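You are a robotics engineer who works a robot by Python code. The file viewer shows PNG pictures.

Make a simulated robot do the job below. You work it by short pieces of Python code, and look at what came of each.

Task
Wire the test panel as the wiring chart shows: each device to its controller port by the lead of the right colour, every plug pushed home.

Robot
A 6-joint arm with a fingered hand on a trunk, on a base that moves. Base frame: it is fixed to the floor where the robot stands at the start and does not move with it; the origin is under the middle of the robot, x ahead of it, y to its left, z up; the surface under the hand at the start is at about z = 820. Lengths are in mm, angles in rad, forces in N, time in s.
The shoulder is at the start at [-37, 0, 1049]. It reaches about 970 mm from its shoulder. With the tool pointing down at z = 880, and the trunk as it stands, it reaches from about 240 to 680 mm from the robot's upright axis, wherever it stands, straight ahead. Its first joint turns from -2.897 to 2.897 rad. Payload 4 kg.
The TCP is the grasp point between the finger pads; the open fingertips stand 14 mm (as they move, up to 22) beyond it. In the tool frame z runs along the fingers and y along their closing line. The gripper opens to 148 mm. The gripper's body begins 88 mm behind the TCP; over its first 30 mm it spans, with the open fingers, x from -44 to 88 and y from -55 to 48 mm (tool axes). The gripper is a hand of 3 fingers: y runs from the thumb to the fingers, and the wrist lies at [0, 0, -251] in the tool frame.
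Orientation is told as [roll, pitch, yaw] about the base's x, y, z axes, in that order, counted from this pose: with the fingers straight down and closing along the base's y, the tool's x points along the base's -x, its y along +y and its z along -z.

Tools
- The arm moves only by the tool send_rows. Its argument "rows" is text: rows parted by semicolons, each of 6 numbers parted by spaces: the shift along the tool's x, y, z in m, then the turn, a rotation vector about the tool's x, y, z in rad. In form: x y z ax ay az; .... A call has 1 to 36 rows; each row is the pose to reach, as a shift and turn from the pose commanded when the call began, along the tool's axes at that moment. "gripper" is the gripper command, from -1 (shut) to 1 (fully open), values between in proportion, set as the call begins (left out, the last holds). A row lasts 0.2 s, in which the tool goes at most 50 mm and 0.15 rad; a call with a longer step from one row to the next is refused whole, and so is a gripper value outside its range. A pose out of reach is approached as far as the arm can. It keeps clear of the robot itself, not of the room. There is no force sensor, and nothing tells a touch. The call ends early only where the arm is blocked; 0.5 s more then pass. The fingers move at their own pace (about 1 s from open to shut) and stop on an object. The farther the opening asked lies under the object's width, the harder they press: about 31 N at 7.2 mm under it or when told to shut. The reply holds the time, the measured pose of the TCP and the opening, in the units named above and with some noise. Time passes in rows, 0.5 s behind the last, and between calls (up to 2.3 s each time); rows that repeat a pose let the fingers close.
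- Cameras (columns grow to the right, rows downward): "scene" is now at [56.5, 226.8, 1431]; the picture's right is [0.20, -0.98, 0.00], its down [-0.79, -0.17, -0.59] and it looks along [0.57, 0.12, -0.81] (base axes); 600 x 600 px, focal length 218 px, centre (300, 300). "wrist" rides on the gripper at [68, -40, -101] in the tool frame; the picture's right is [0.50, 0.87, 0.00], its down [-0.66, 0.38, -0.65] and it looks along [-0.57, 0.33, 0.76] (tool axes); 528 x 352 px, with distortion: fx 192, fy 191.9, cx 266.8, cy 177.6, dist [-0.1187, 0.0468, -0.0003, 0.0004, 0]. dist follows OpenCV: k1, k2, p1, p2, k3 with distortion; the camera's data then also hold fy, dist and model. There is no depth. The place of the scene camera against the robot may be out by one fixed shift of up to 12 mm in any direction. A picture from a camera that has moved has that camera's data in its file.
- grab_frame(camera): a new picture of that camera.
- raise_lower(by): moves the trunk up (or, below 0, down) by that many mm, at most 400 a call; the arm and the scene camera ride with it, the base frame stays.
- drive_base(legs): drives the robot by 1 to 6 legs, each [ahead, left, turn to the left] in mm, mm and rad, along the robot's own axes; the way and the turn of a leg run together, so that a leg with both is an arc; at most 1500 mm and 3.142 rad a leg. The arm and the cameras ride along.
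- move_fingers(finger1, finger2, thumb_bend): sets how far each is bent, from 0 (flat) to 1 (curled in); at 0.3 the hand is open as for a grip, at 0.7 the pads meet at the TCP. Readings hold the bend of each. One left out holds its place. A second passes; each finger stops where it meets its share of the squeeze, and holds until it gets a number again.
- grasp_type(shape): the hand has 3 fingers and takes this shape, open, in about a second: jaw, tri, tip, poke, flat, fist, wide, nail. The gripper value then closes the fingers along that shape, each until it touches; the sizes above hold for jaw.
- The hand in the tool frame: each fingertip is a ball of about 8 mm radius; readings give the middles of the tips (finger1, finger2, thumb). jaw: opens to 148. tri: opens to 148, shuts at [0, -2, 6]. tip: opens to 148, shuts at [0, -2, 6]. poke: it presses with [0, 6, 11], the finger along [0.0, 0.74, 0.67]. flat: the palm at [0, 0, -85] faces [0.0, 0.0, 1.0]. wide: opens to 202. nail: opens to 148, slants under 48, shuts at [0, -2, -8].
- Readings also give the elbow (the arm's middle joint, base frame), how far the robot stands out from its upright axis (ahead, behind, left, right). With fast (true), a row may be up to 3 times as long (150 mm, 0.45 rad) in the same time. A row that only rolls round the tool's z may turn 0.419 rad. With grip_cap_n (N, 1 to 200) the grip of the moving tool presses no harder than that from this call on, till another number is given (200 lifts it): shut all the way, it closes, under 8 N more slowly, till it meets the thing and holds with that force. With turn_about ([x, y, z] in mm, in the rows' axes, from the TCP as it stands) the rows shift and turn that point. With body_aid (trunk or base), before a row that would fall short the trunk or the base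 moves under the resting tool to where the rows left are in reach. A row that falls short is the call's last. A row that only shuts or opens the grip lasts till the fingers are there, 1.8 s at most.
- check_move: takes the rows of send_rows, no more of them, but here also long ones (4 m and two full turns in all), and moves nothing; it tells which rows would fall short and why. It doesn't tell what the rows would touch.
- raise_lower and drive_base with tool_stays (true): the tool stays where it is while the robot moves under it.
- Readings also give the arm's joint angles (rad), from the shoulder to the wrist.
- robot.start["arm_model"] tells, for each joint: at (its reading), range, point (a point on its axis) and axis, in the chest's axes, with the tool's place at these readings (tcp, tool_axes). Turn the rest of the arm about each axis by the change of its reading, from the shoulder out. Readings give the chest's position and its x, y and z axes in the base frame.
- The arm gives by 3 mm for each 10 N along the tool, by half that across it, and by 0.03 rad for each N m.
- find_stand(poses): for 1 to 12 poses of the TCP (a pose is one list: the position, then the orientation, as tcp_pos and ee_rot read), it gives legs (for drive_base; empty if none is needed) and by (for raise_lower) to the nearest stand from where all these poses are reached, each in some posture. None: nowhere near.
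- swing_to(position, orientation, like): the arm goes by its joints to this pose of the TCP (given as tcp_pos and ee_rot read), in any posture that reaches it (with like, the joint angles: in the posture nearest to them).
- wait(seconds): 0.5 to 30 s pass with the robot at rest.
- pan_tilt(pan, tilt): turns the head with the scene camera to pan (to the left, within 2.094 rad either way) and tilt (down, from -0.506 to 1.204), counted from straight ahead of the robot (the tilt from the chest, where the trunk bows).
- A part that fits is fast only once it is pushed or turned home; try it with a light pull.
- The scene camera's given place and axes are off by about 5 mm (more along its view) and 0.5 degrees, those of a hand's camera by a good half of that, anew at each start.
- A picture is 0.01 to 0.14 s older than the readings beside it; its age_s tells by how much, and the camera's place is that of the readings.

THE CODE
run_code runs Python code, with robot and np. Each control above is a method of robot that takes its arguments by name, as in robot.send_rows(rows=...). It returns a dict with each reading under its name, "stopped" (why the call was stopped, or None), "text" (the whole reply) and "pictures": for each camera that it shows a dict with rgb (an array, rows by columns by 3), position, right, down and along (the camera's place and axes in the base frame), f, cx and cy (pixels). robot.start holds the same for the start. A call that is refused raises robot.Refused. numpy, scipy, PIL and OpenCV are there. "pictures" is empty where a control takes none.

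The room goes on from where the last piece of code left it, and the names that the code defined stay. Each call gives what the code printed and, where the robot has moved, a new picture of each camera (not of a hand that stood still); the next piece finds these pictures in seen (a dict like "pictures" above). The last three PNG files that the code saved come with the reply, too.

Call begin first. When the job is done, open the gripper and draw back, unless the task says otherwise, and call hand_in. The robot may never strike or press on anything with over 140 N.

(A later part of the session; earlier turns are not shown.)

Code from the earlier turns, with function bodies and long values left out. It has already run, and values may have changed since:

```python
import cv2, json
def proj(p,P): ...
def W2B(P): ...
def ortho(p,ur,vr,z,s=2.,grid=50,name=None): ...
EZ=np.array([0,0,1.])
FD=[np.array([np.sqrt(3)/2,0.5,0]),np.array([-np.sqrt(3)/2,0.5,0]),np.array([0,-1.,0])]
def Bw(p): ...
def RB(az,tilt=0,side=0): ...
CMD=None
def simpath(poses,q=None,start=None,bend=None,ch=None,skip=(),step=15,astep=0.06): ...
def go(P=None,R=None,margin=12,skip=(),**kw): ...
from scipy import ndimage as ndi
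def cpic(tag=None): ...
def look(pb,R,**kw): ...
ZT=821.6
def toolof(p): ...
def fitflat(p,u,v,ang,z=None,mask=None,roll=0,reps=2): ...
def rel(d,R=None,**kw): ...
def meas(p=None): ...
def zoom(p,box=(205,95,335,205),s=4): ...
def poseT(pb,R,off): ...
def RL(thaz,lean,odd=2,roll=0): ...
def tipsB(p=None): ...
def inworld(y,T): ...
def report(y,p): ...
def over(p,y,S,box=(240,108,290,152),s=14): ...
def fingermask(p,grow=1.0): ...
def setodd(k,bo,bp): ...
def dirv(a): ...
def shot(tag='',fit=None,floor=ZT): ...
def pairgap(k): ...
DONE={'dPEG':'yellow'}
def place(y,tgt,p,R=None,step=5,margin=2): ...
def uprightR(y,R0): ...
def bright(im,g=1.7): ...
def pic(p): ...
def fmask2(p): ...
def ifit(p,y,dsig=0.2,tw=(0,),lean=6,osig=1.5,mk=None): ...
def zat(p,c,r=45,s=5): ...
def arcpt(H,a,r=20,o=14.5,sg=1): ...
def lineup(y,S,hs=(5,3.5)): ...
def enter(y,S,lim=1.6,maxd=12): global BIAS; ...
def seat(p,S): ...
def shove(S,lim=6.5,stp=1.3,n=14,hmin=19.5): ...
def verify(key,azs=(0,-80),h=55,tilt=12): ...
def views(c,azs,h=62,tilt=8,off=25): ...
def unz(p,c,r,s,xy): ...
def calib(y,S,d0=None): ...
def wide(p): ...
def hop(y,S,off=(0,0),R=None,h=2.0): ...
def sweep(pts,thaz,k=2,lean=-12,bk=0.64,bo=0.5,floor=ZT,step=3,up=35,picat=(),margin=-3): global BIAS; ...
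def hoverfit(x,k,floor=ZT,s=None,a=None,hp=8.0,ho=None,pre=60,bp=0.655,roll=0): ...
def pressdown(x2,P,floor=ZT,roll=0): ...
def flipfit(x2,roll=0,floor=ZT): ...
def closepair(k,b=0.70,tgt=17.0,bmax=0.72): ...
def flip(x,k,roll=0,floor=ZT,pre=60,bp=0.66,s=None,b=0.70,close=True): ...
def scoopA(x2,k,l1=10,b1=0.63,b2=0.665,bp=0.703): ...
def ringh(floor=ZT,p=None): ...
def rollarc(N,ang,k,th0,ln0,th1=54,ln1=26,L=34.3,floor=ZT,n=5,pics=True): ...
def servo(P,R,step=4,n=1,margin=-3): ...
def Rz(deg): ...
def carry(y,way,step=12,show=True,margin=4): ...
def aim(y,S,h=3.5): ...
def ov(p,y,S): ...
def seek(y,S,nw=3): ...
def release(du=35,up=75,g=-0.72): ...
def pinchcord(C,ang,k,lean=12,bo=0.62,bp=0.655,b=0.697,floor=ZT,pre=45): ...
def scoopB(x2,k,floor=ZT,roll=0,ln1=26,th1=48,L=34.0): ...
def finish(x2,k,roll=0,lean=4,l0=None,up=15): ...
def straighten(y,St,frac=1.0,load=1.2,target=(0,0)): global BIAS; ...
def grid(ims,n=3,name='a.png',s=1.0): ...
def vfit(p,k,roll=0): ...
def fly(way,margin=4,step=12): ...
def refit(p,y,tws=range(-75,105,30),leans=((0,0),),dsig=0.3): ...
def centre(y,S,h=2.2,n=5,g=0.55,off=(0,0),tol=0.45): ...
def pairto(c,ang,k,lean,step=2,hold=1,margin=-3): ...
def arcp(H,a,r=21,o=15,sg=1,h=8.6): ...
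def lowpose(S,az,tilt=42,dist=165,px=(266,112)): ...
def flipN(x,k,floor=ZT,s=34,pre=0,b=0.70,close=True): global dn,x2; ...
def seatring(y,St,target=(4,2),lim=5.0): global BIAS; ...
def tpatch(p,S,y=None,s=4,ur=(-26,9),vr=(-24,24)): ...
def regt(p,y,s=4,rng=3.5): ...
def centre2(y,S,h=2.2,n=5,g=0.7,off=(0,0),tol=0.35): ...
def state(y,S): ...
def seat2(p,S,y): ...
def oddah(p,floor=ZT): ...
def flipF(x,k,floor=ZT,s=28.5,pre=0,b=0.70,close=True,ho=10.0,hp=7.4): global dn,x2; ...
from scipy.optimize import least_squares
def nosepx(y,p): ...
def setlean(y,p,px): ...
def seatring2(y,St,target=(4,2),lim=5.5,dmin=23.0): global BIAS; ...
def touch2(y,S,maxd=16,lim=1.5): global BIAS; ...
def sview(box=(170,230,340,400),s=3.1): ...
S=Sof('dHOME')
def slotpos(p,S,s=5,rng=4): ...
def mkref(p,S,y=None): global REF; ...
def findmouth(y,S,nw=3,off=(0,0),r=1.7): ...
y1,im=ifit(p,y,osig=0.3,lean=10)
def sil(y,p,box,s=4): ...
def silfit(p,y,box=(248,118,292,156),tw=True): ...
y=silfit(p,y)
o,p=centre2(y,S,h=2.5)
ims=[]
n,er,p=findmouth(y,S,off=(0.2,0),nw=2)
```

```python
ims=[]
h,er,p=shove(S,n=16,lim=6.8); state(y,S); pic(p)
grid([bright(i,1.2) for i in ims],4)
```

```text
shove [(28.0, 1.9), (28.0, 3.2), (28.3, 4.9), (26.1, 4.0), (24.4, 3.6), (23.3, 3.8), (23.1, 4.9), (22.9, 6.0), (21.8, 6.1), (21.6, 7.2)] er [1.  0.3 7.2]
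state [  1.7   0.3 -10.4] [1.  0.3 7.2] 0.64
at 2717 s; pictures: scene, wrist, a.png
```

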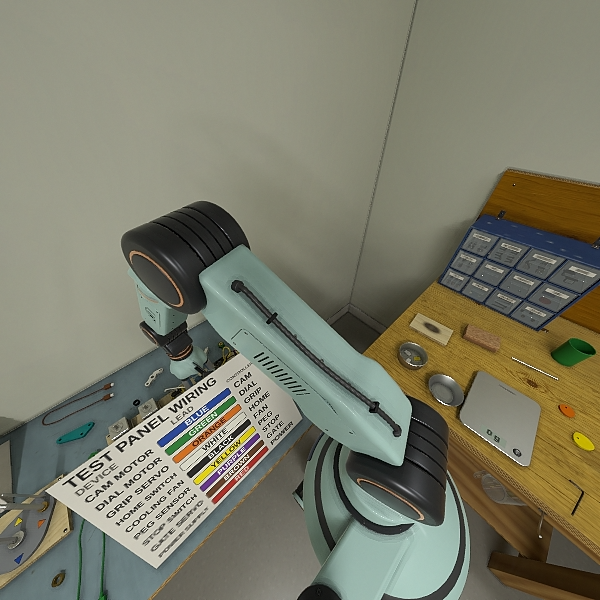

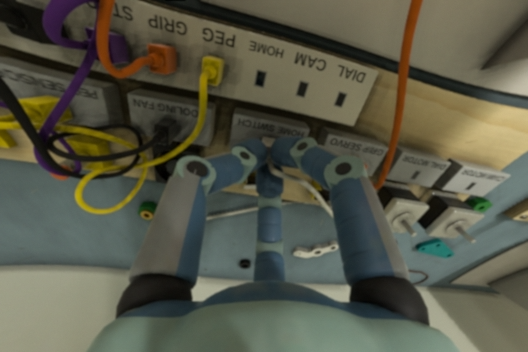

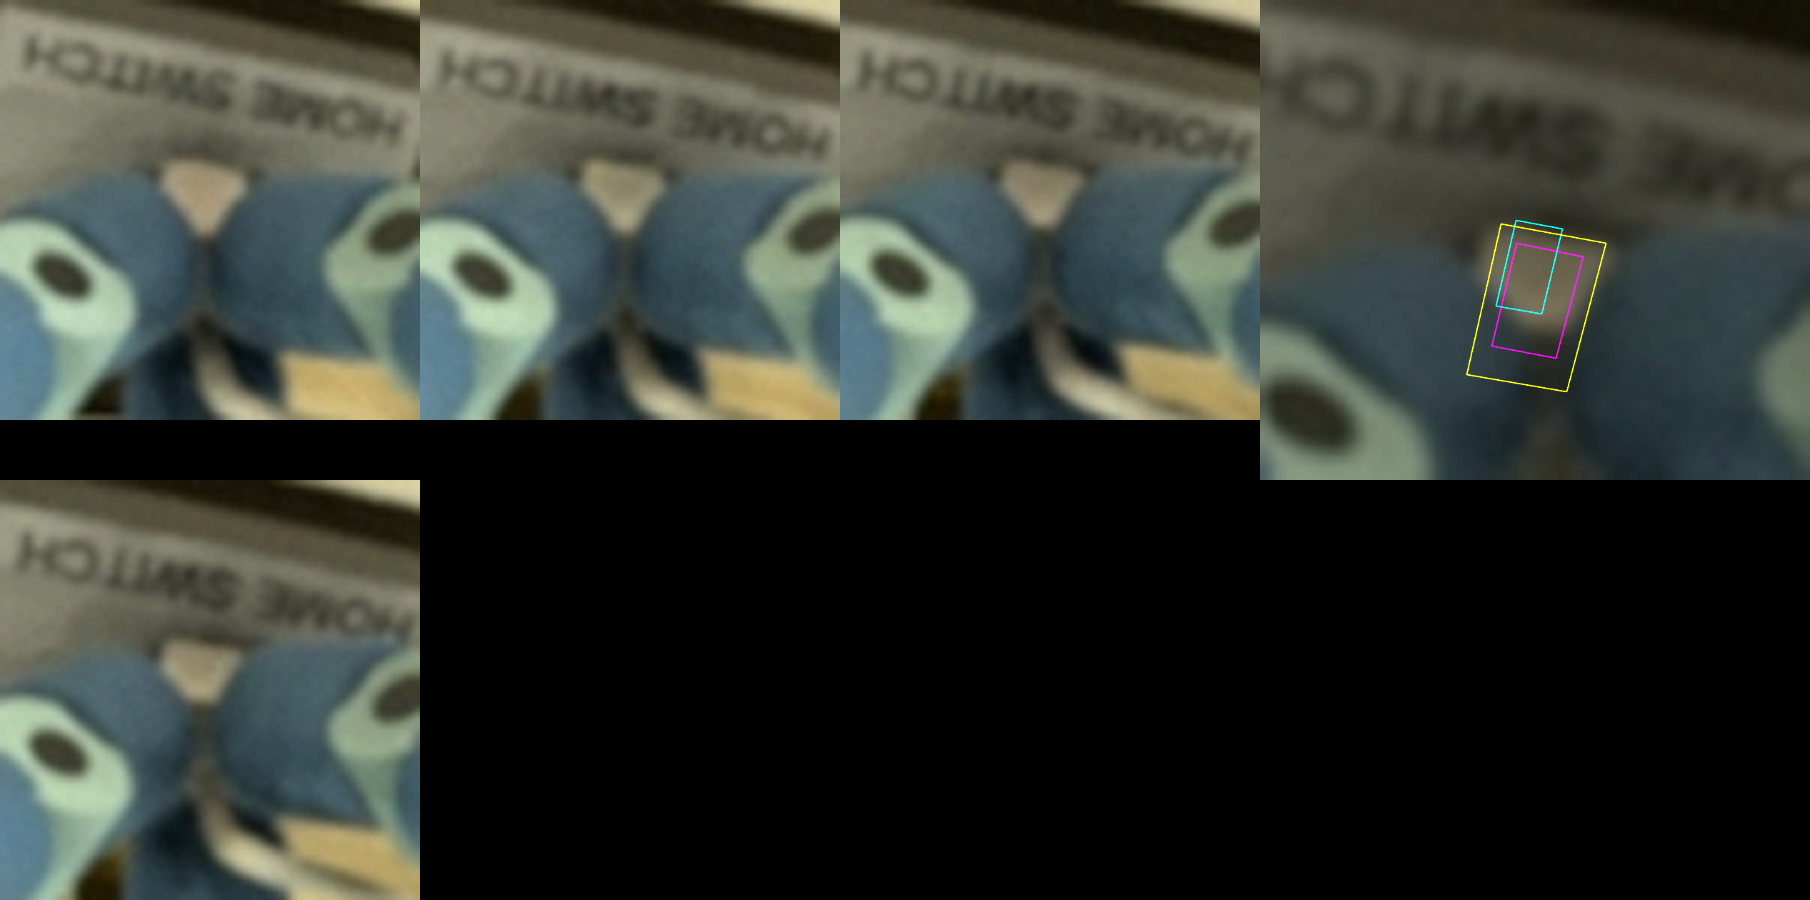

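```python
ims=[]
DONE['dHOME']='white'
release(du=10,up=90)
pa=look(np.array([700,50,985.]),RB(-30,0),margin=5); wide(pa)
c=np.array([760,25,826.]); ps=views(c,(-70,),h=85,tilt=5,off=25)
ims.append(bright(ortho(ps[0],(680,860),(-70,150),826,s=3,grid=20),1.2))
grid(ims,2)
```

```text
at 2726 s; pictures: scene, wrist, a.png
```

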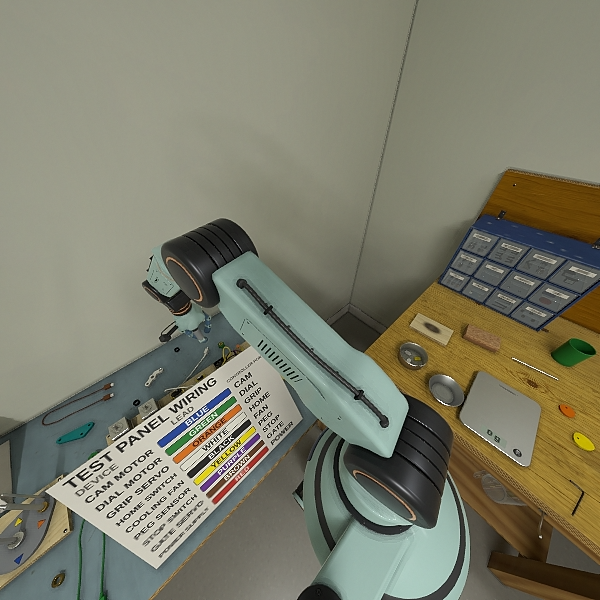

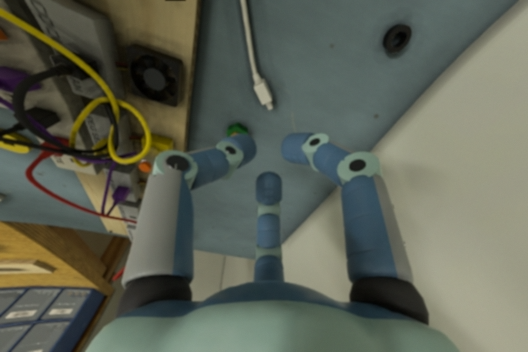

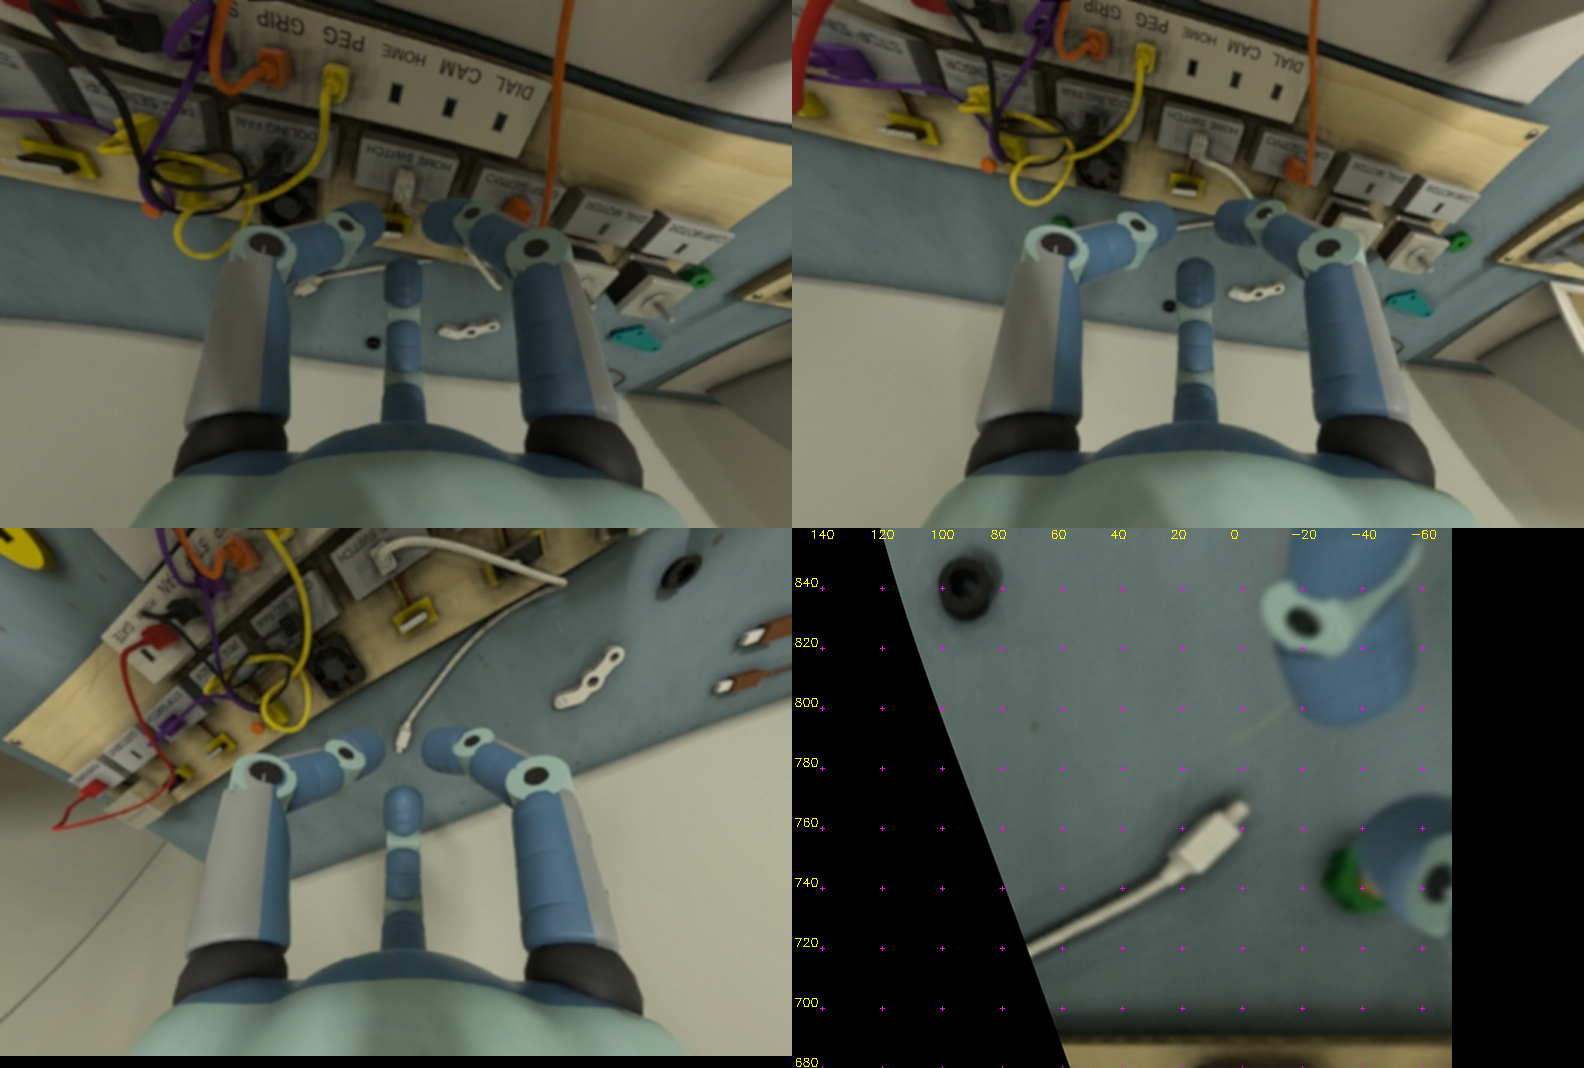

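```python
x,e,im=fitflat(ps[0],762,5,315,z=ZT+6.9,mask=fingermask(ps[0]),reps=3,roll=90); print(x,e)
print(fitflat(ps[0],762,5,315,z=ZT+4.3,mask=fingermask(ps[0]),reps=3,roll=0)[:2])
k=2; m=-FD[k]*4.7+EZ*6
M=np.array([*(x[:2]-dirv(x[2])[:2]*29),ZT+8])
seq=[(Bw([750,20,930]),RB(0,0)),(Bw([750,20,930]),RB(70,0))]
for ln,h in [(9,0),(30,16),(44,19),(54,23)]:
    R=RL(x[2],ln,k); seq.append((poseT(M+[0,0,h],R,m),R)); s=simpath(seq,bend=(.7,.7,.55)); s2=simpath(seq[-1:],q=s['q'],start=seq[-1],bend=(.7,.7,.55)); print(ln,s['ok'],s2['clear'],s['jm'],s['q'])
```

```text
[760.6   7.5 315.5] 6.8643671244286955
(array([761.6,   6. , 315.1]), np.float64(12.769154603886207))
9 True (3.5, 'table', 'tip') 0.94 [-0.3  0.9  0.   1.5 -0.3  0.6 -1.9]
30 True (14.0, 'fan', 'finger') 0.93 [-0.4  0.9  0.   1.6 -1.1  0.6 -1. ]
44 True (9.4, 'fan', 'finger') 0.88 [-0.5  1.   0.   1.7 -1.4  0.8 -0.7]
54 True (7.8, 'fan', 'finger') 0.88 [-0.5  1.   0.   1.7 -1.5  0.9 -0.5]
at 2726 s; pictures: none, as the robot has not moved
```

```python
ims=[]
go(Bw([755,15,925]),RB(0,0),show=False,margin=5)
x2=flipN(x,k,pre=55)
grid([bright(i,1.2) for i in ims],2)
```

```text
fit [761.9   8.9 314.4] 9.2
s [11.7 12.1 18.5] [0.66, 0.66, 0.55] 
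[ 4.3  0.1 18.5]
s [ 9.6  9.3 15.3] [0.66, 0.66, 0.56] 
[ 7.9 -0.8 15.3]
pair gap 15.1 [ 8.8  9.1 15. ] [0.69, 0.68, 0.57]
at 2740 s; pictures: scene, wrist, a.png
```

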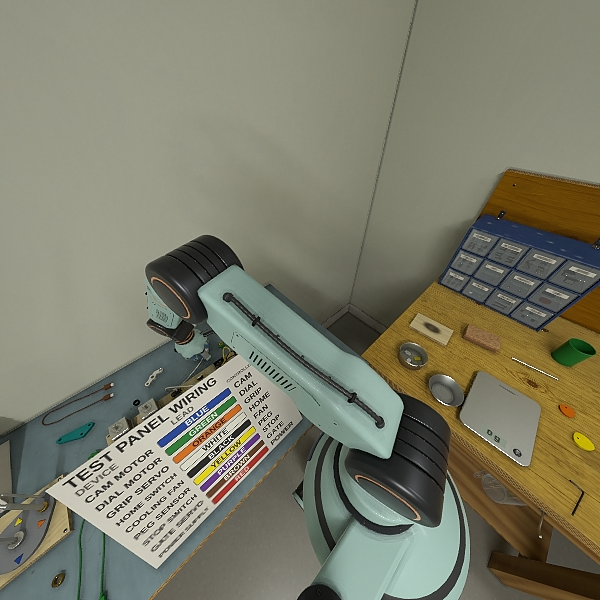

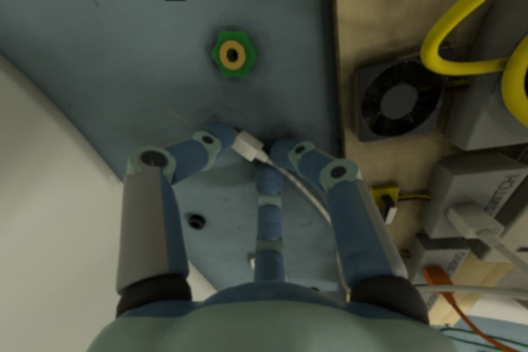

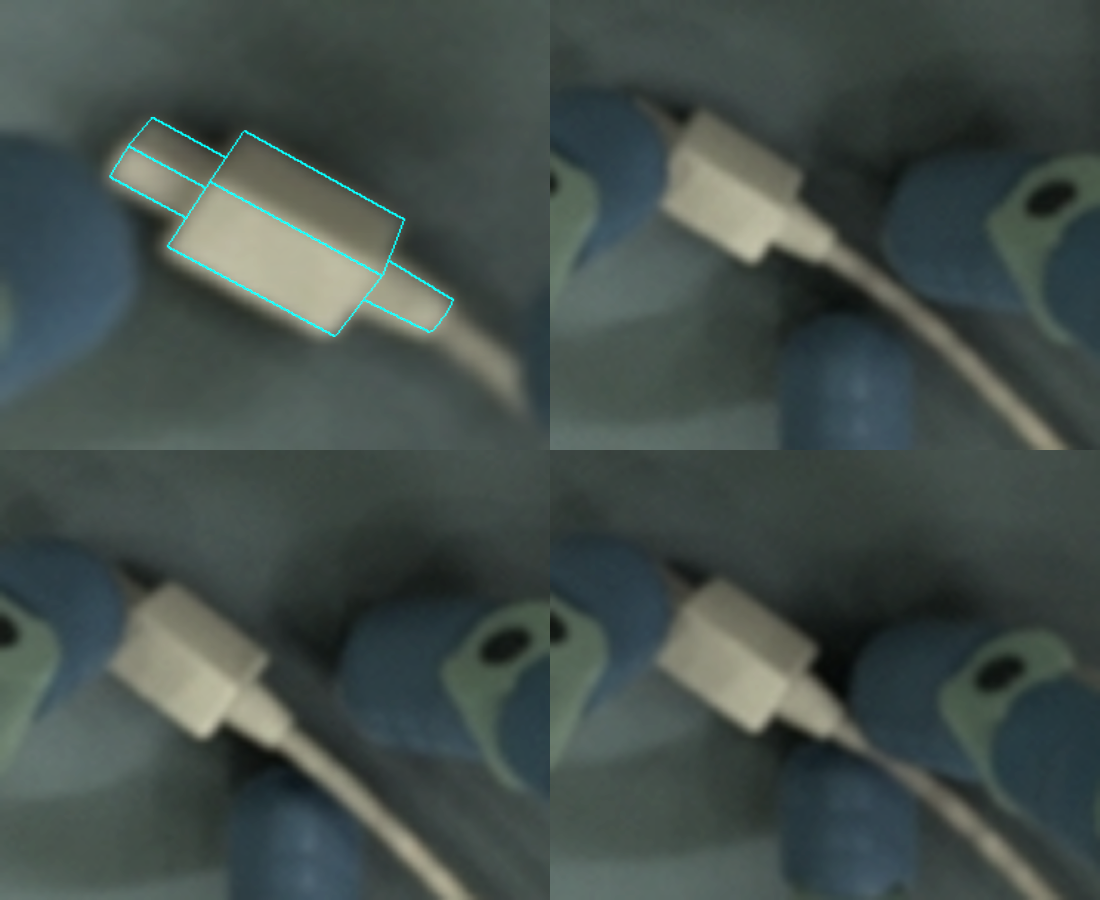

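```python
ims=[]; ang=x2[2]
rel([0,0,1.5],hold=0,show=False); setodd(k,0.52,0.70); shot('open gap %s'%pairgap(k))
p=cpic(); M=tipsB(p)[:2].mean(0); N=M[:2]+dirv(ang)[:2]*37
rollarc(N,ang,k,15,9,th1=36,ln1=28,L=38.3,pics=True)
grid([bright(i,1.3) for i in ims],3)
```

```text
open gap 16.3 [10.2  8.1 16.6] [0.69, 0.69, 0.51] 
mid gap 16.9 [14.8 14.6 32.9] [0.69, 0.69, 0.51] 
top gap 16.9 [20.3 20.1 43.4] [0.69, 0.69, 0.51]
at 2745 s; pictures: scene, wrist, a.png
```

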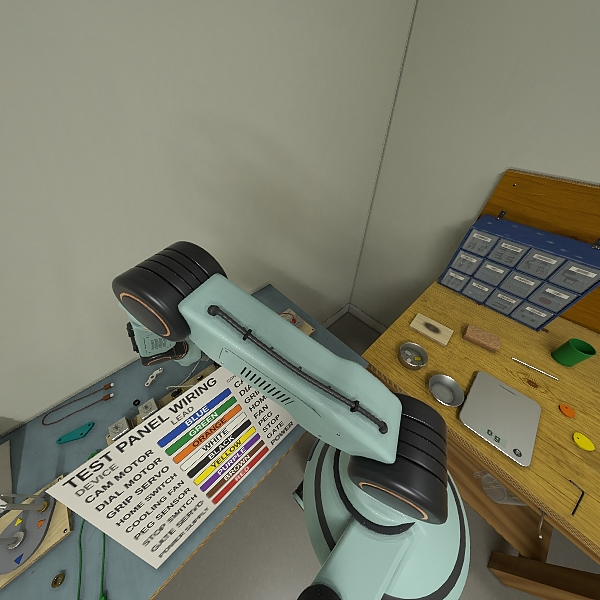

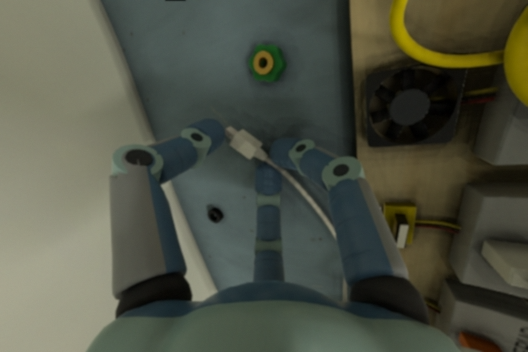

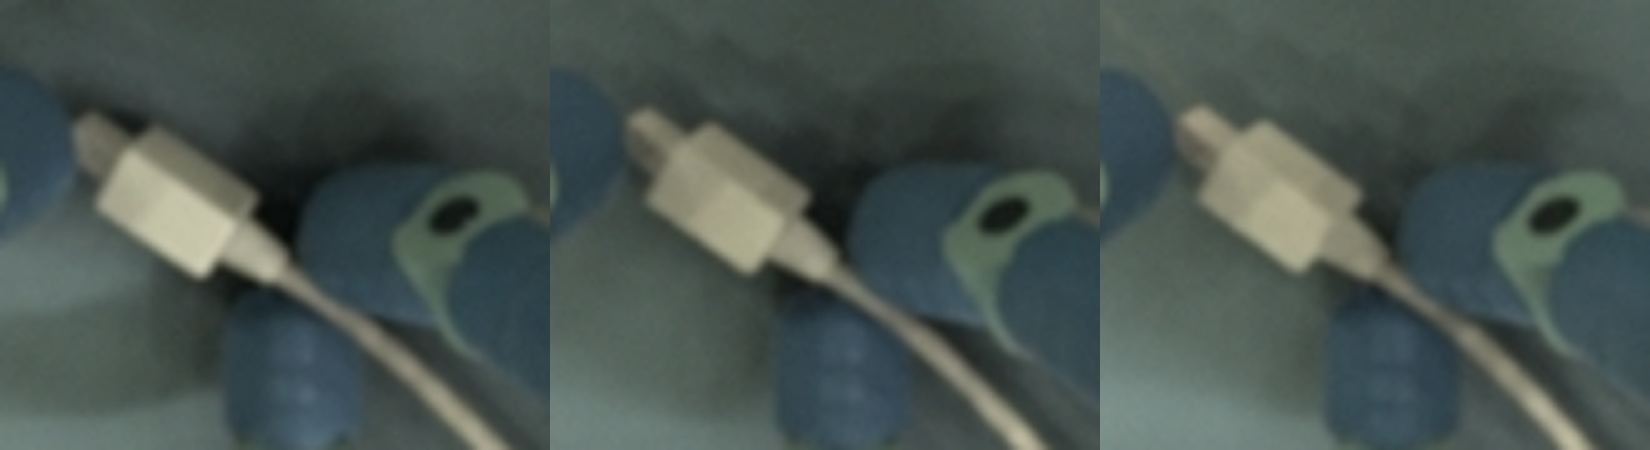

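```python
import inspect
ims=[]
p=shot('now'); ims.append(p['rgb'].copy())
for b in (0.58,0.605,0.63):
    setodd(k,b,None); p=shot('b%.3f'%b)
grid(ims,3)
```

```text
now [20.3 20.1 43.4] [0.69, 0.69, 0.51] 
b0.580 [20.3 20.1 38.4] [0.69, 0.69, 0.56] 
b0.605 [20.3 20.1 36. ] [0.69, 0.69, 0.6] 
b0.630 [20.3 20.1 33.3] [0.69, 0.69, 0.62]
at 2747 s; pictures: scene, wrist, a.png
```

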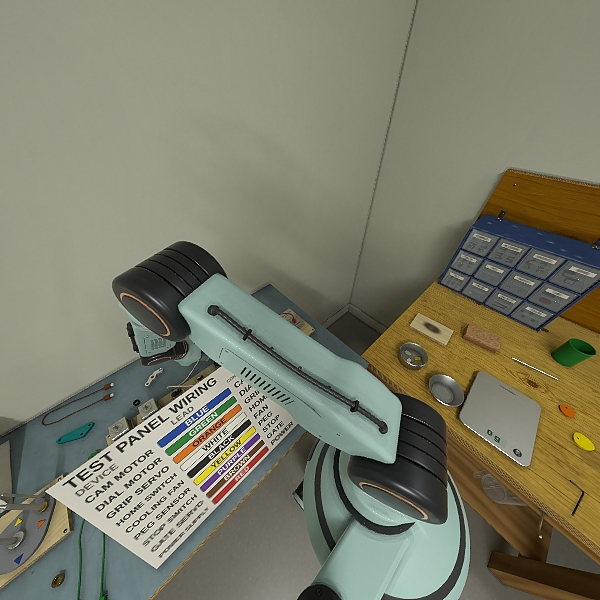

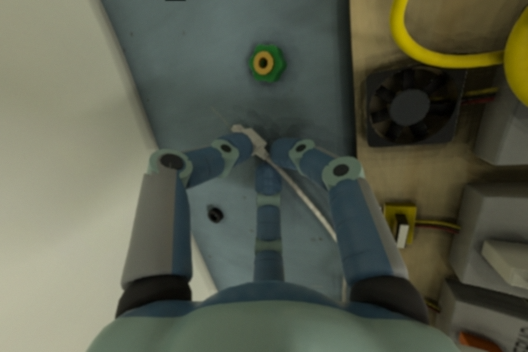

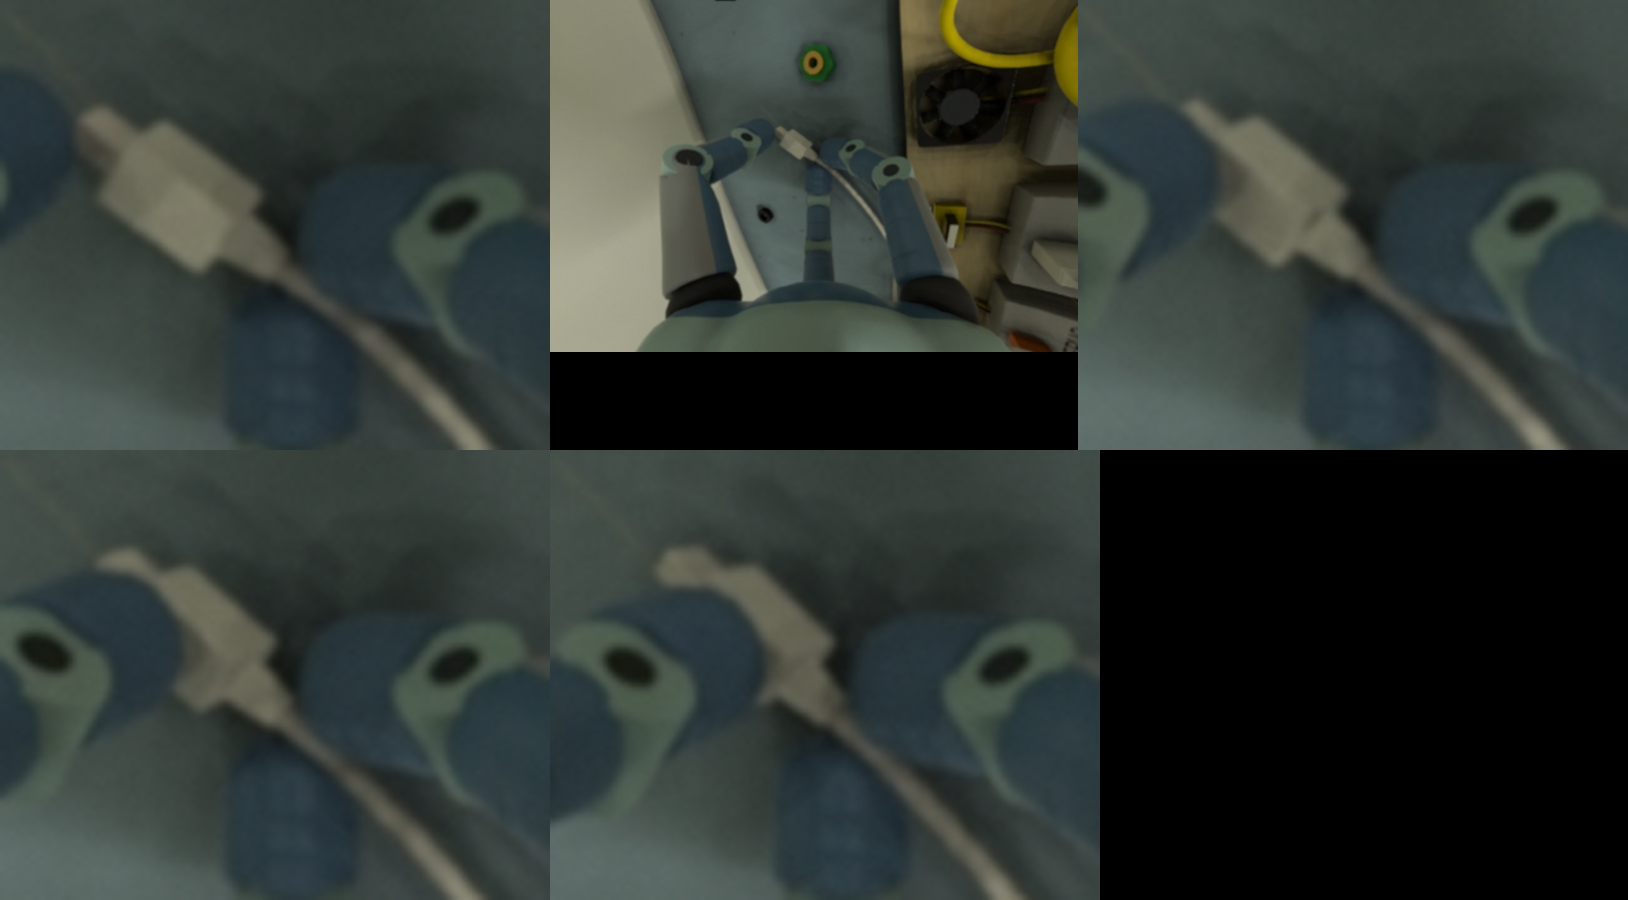

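```python
ims=[]
rel([0,0,6],step=2,show=False); p=shot('up')
for b in (0.655,0.672):
    setodd(k,b,None); p=shot('b%.3f'%b)
    rel([0,0,3],step=2,show=False)
setodd(k,0.686,None); p=shot('686')
grid(ims,2)
```

```text
up [27.  26.8 40. ] [0.69, 0.69, 0.62] 
b0.655 [26.9 26.7 37.9] [0.69, 0.69, 0.64] 
b0.672 [29.3 29.1 38. ] [0.69, 0.69, 0.67] 
686 [31.1 31.9 41.3] [0.69, 0.69, 0.68]
at 2753 s; pictures: scene, wrist, a.png
```

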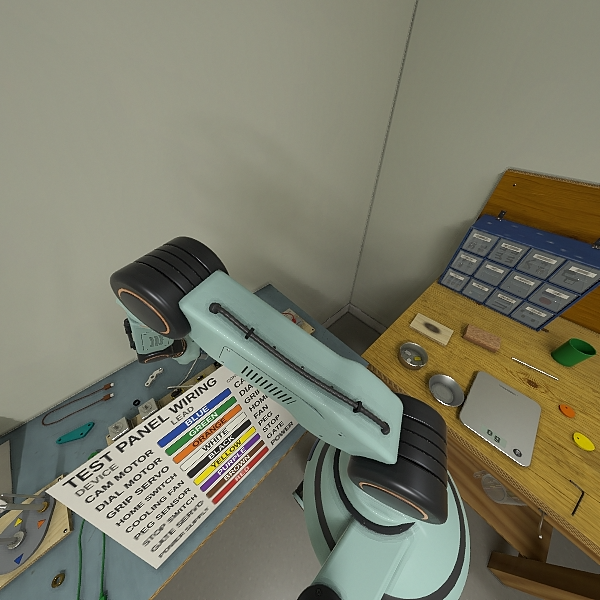

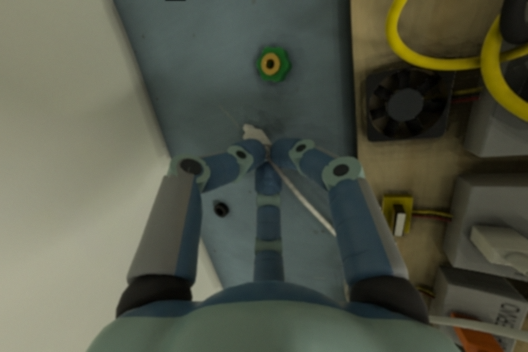

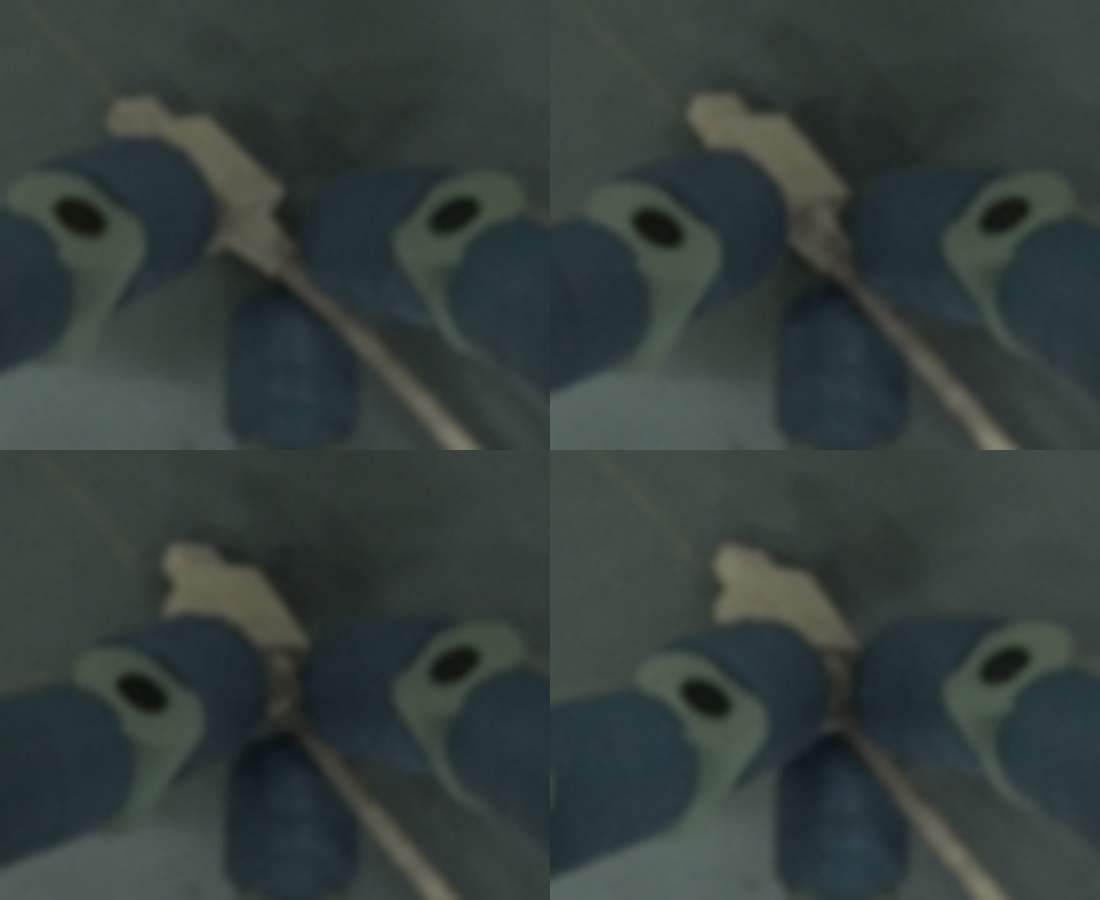

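```python
ims=[]
y,p=finish(x2,k,roll=90,lean=0,up=20)
grid(ims,3)
```

```text
c [32.8 32.6 39.2] [0.69, 0.69, 0.69] 
held [67.8 68.1 68. ] [0.7, 0.7, 0.69] 
(np.float64(3.2), [0.8, 0.1, 28.3, 32.8, -2.1, 86.4])
(np.float64(3.2), [2.8, -0.8, 29.0, -12.5, -21.3, 151.2])
(np.float64(3.8), [2.7, -1.8, 30.1, -9.0, -23.0, 86.5])
(np.float64(4.0), [0.4, -0.0, 27.9, -5.0, 8.0, 103.2])
(array([732.6,   8.3, 858.1]), 'lean u,v', array([-20.7, -23.5]), 'yaw', np.float64(-41.6))
at 2758 s; pictures: scene, wrist, a.png
```

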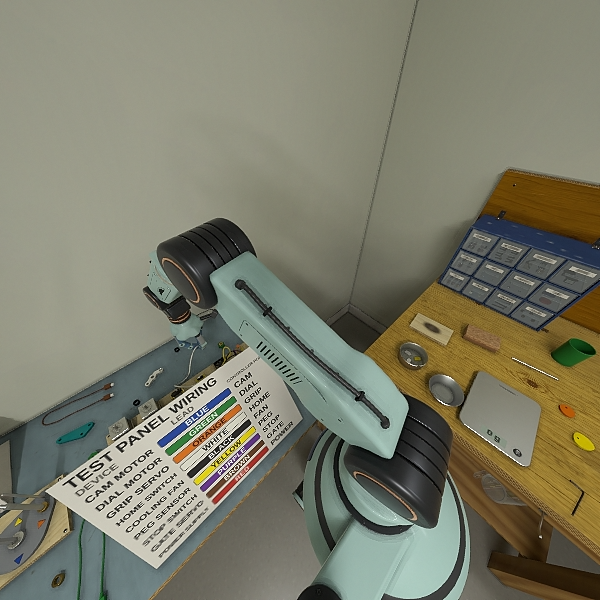

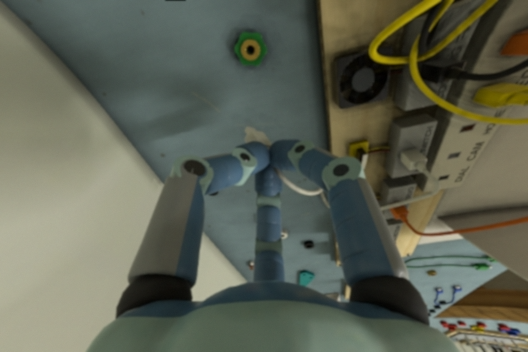

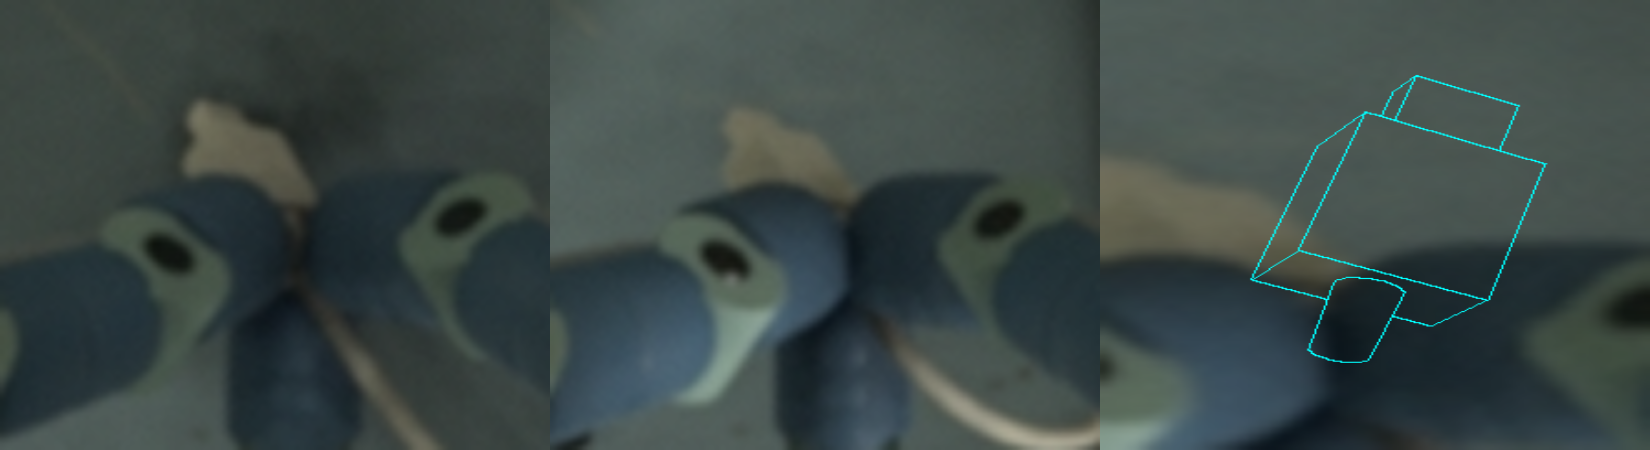

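```python
ims=[]
p=cpic()
res=[]
for d in (25,28,31):
  for t in (60,90,120):
    z=silfit(p,np.array([0.5,0,d,5,-30,t],float),box=(236,116,292,156)); res.append(z)
```

```text
silfit [  0.5   0.   25.   -3.9 -29.4 122. ] 19.27
silfit [  0.5   0.   25.   -3.4 -30.3 122. ] 18.54
silfit [  0.5   0.   25.   -3.4 -30.4 122.3] 17.98
silfit [  0.5   0.   28.   35.7 -49.3  52.4] 26.33
silfit [  0.5   0.   28.   20.5 -33.9  91.6] 27.12
silfit [  0.5   0.   28.    4.  -32.8 126.9] 19.31
silfit [  0.5   0.   31.   37.3 -49.5  57.2] 22.21
silfit [  0.5   0.   31.   39.4 -47.1  90.4] 22.63
silfit [  0.5   0.   31.  -28.1  -6.5 120. ] 12.9
at 2758 s; pictures: none, as the robot has not moved
```

```python
ims=[]
box=(236,116,292,160)
a=zoom(p,box,10).astype(float)
r=(a[...,0]-a[...,2]); r=np.clip((r+25)/55,0,1)*255
ims.append(bright(zoom(p,box,10),1.6)); ims.append(np.repeat(r[...,None],3,2).astype(np.uint8))
for yy in ([0.5,0,28,-20,-20,120],[0.5,0,28,-20,-20,60],[0.5,0,31,-28,-6.5,120]):
    ims.append(cv2.resize(bright(over(p,np.array(yy,float),np.array([0,0,0.]),box=box),1.5),(560,440)))
grid(ims,3)
```

```text
at 2758 s; pictures: a.png
```

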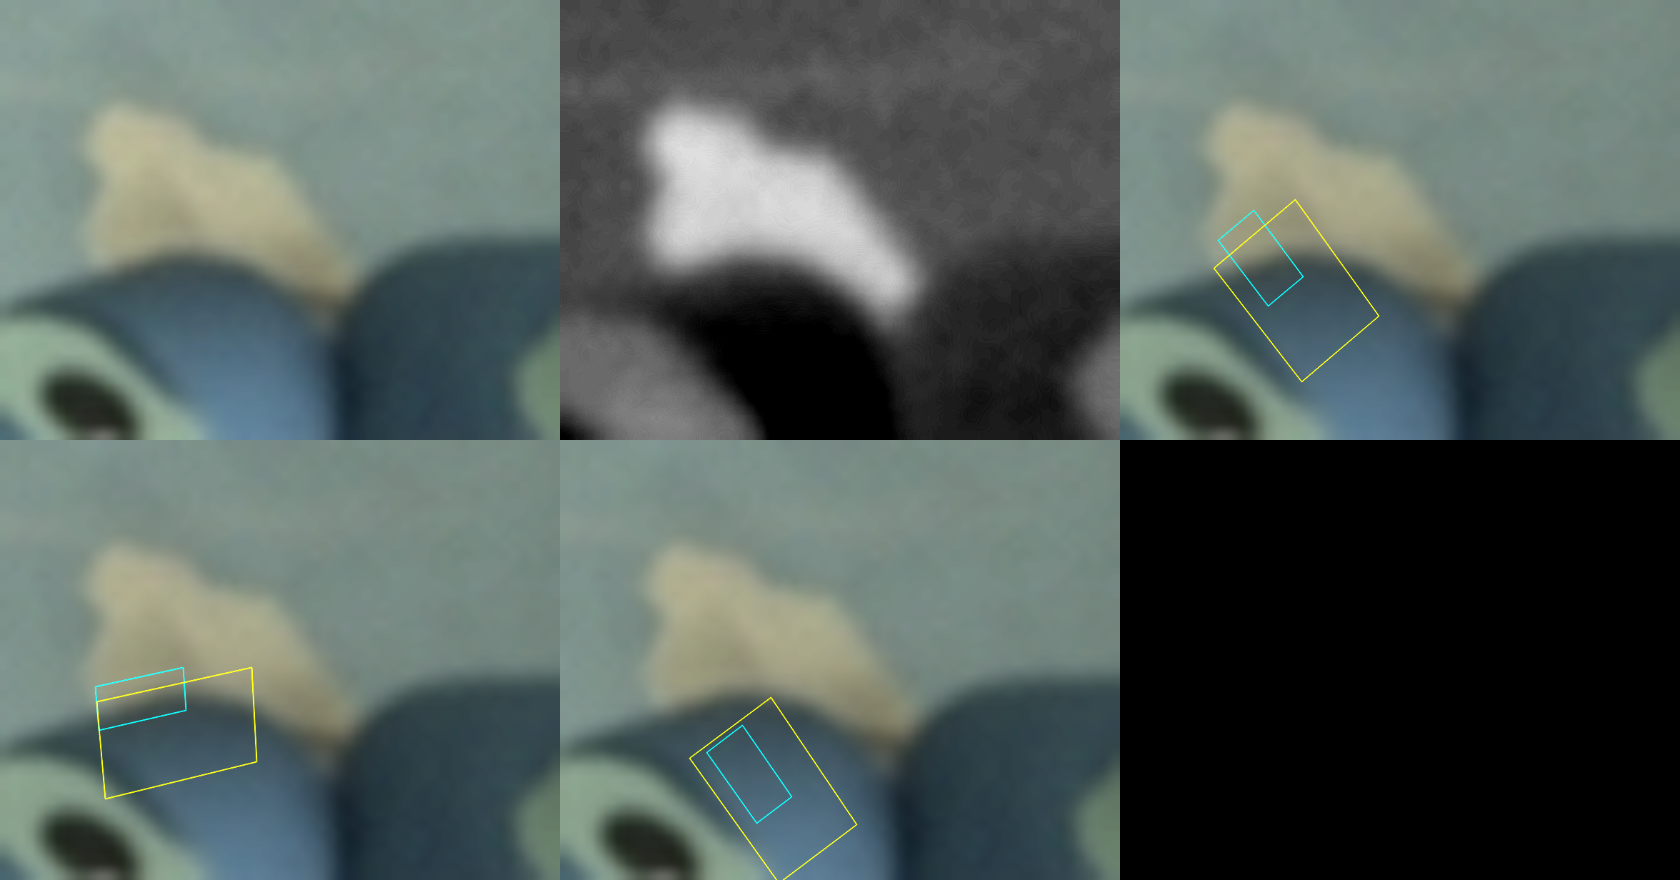

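```python
def silfit2(p,y,box=(238,116,292,156),sig=(1.0,1.0,1.5,30,30,30),ymax=148):
    im=p['rgb'][box[1]:box[3],box[0]:box[2]].astype(float); g=(im[...,0]-im[...,2])/(im.sum(2)/3+10)
    blue=(im[...,2]>im[...,0]*1.35)
    blue=ndi.binary_dilation(ndi.binary_opening(blue,iterations=1),iterations=2); valid=~blue; valid[int(ymax-box[1]):]=False
    hi=np.percentile(g[valid],96); lo=np.percentile(g[valid],40); ob=np.clip((g-lo)/(hi-lo),0,1); y=np.array(y,float)
    def f(z): return np.r_[(sil(z,p,box)-ob)[valid],(z-y)/np.array(sig)*0.5]
    st=np.array([.15,.15,.2,.4,.4,1.])
    r=least_squares(f,y.copy(),x_scale=st,jac=lambda l:np.array([(f(l+e)-f(l-e))/(2*e.sum()) for e in np.diag(st)]).T,loss='soft_l1',f_scale=0.3)
    silfit2.dbg=np.hstack([ob*valid+0.3*~valid,sil(r.x,p,box)*valid+0.3*~valid])
    print('silfit2',np.round(r.x,1),round(r.cost,2)); return r.x
ims=[]
for t in (70,100,130):
    z=silfit2(p,[0.5,0,29,-5,-30,t]); ims.append(cv2.resize((np.repeat(silfit2.dbg[...,None],3,2)*255).astype(np.uint8),None,fx=6,fy=6,interpolation=cv2.INTER_NEAREST))
grid(ims,3)
```

```text
silfit2 [  0.7   0.6  28.6  -3.1 -29.9  87.4] 4.4
silfit2 [  0.8   0.6  28.5  -3.1 -30.2  88. ] 4.39
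silfit2 [  1.    0.8  28.2  -6.4 -32.5 169.7] 6.95
at 2758 s; pictures: a.png
```

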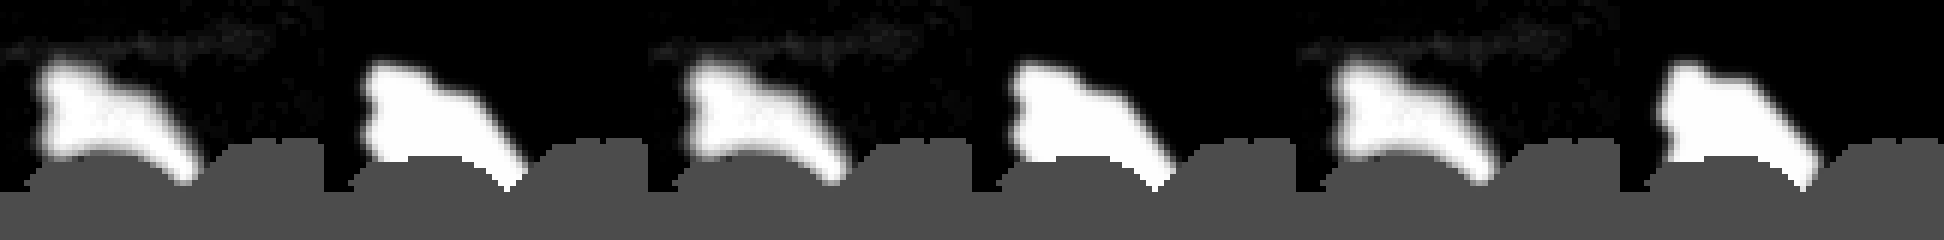

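```python
y=np.array([0.7,0.6,28.6,-3.1,-30,88.])
print(W2B(meas()[0]))
```

```text
[746.9  24.5 894.4]
at 2758 s; pictures: none, as the robot has not moved
```

```python
ims=[]
p=fly([((745,30,915),60),((740,40,925),15),((735,50,925),-25),((735,60,925),-62)])
grid(ims,2)
```

```text
at 2766 s; pictures: scene, wrist, a.png
```

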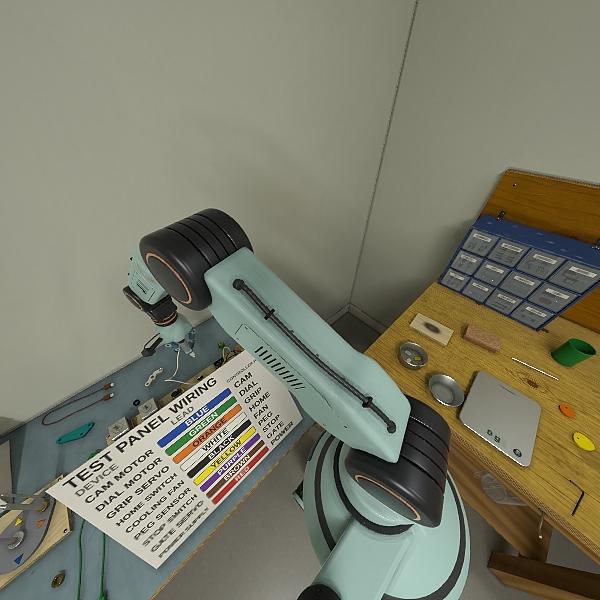

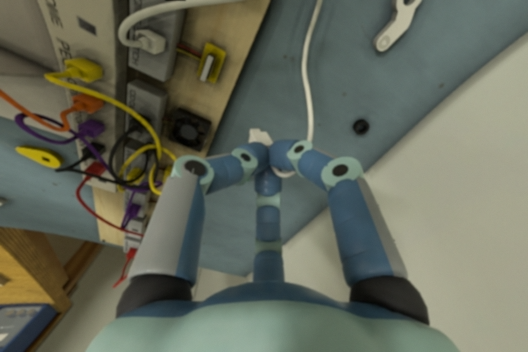

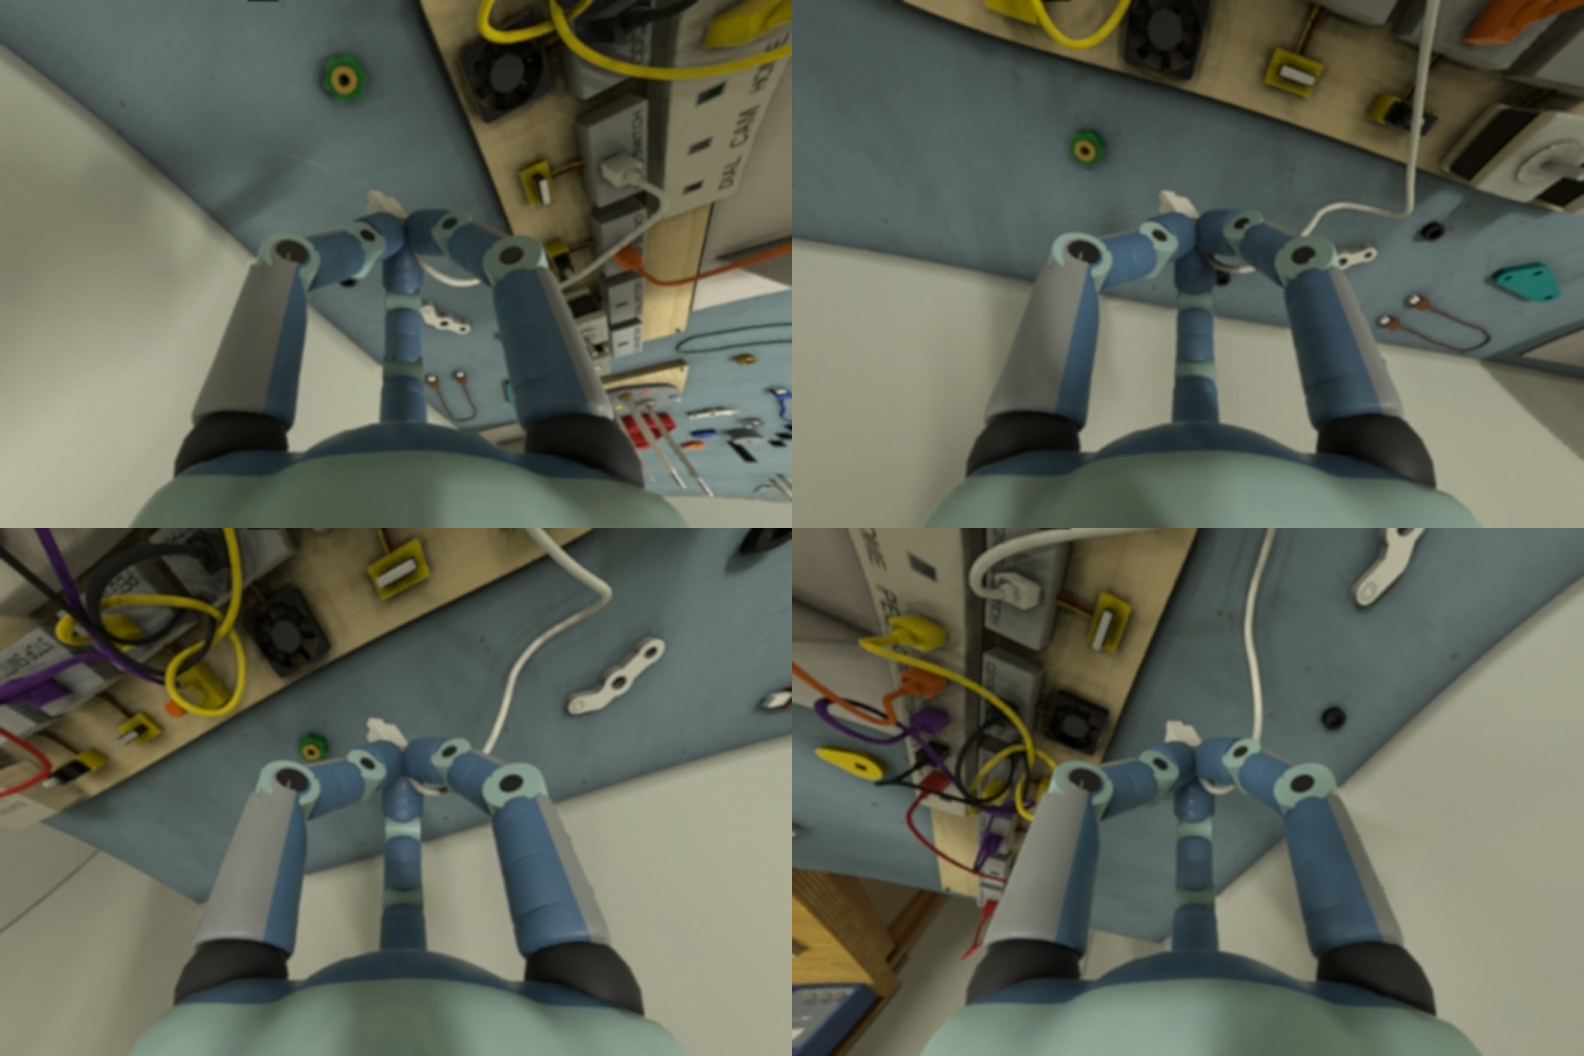

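```python
ims=[]
y=silfit2(p,y); print(report(y,p))
St=np.array([765,35,ZT])
p=place(y,St+[0,0,25],p,uprightR(y,CMD[1])); wide(p); y=silfit2(p,y); print(report(y,p)); ov(p,y,St)
grid(ims,2)
```

```text
silfit2 [  1.1   0.5  28.7  -3.4 -23.   72.4] 3.22
(array([720.1,  58.2, 887.8]), 'lean u,v', array([-22.3,  -2.5]), 'yaw', np.float64(16.4))
silfit2 [  1.3   0.5  28.9  -4.1 -21.   72. ] 2.72
(array([767.3,  33.2, 845.4]), 'lean u,v', array([ 2. , -0.8]), 'yaw', np.float64(15.9))
at 2769 s; pictures: scene, wrist, a.png
```

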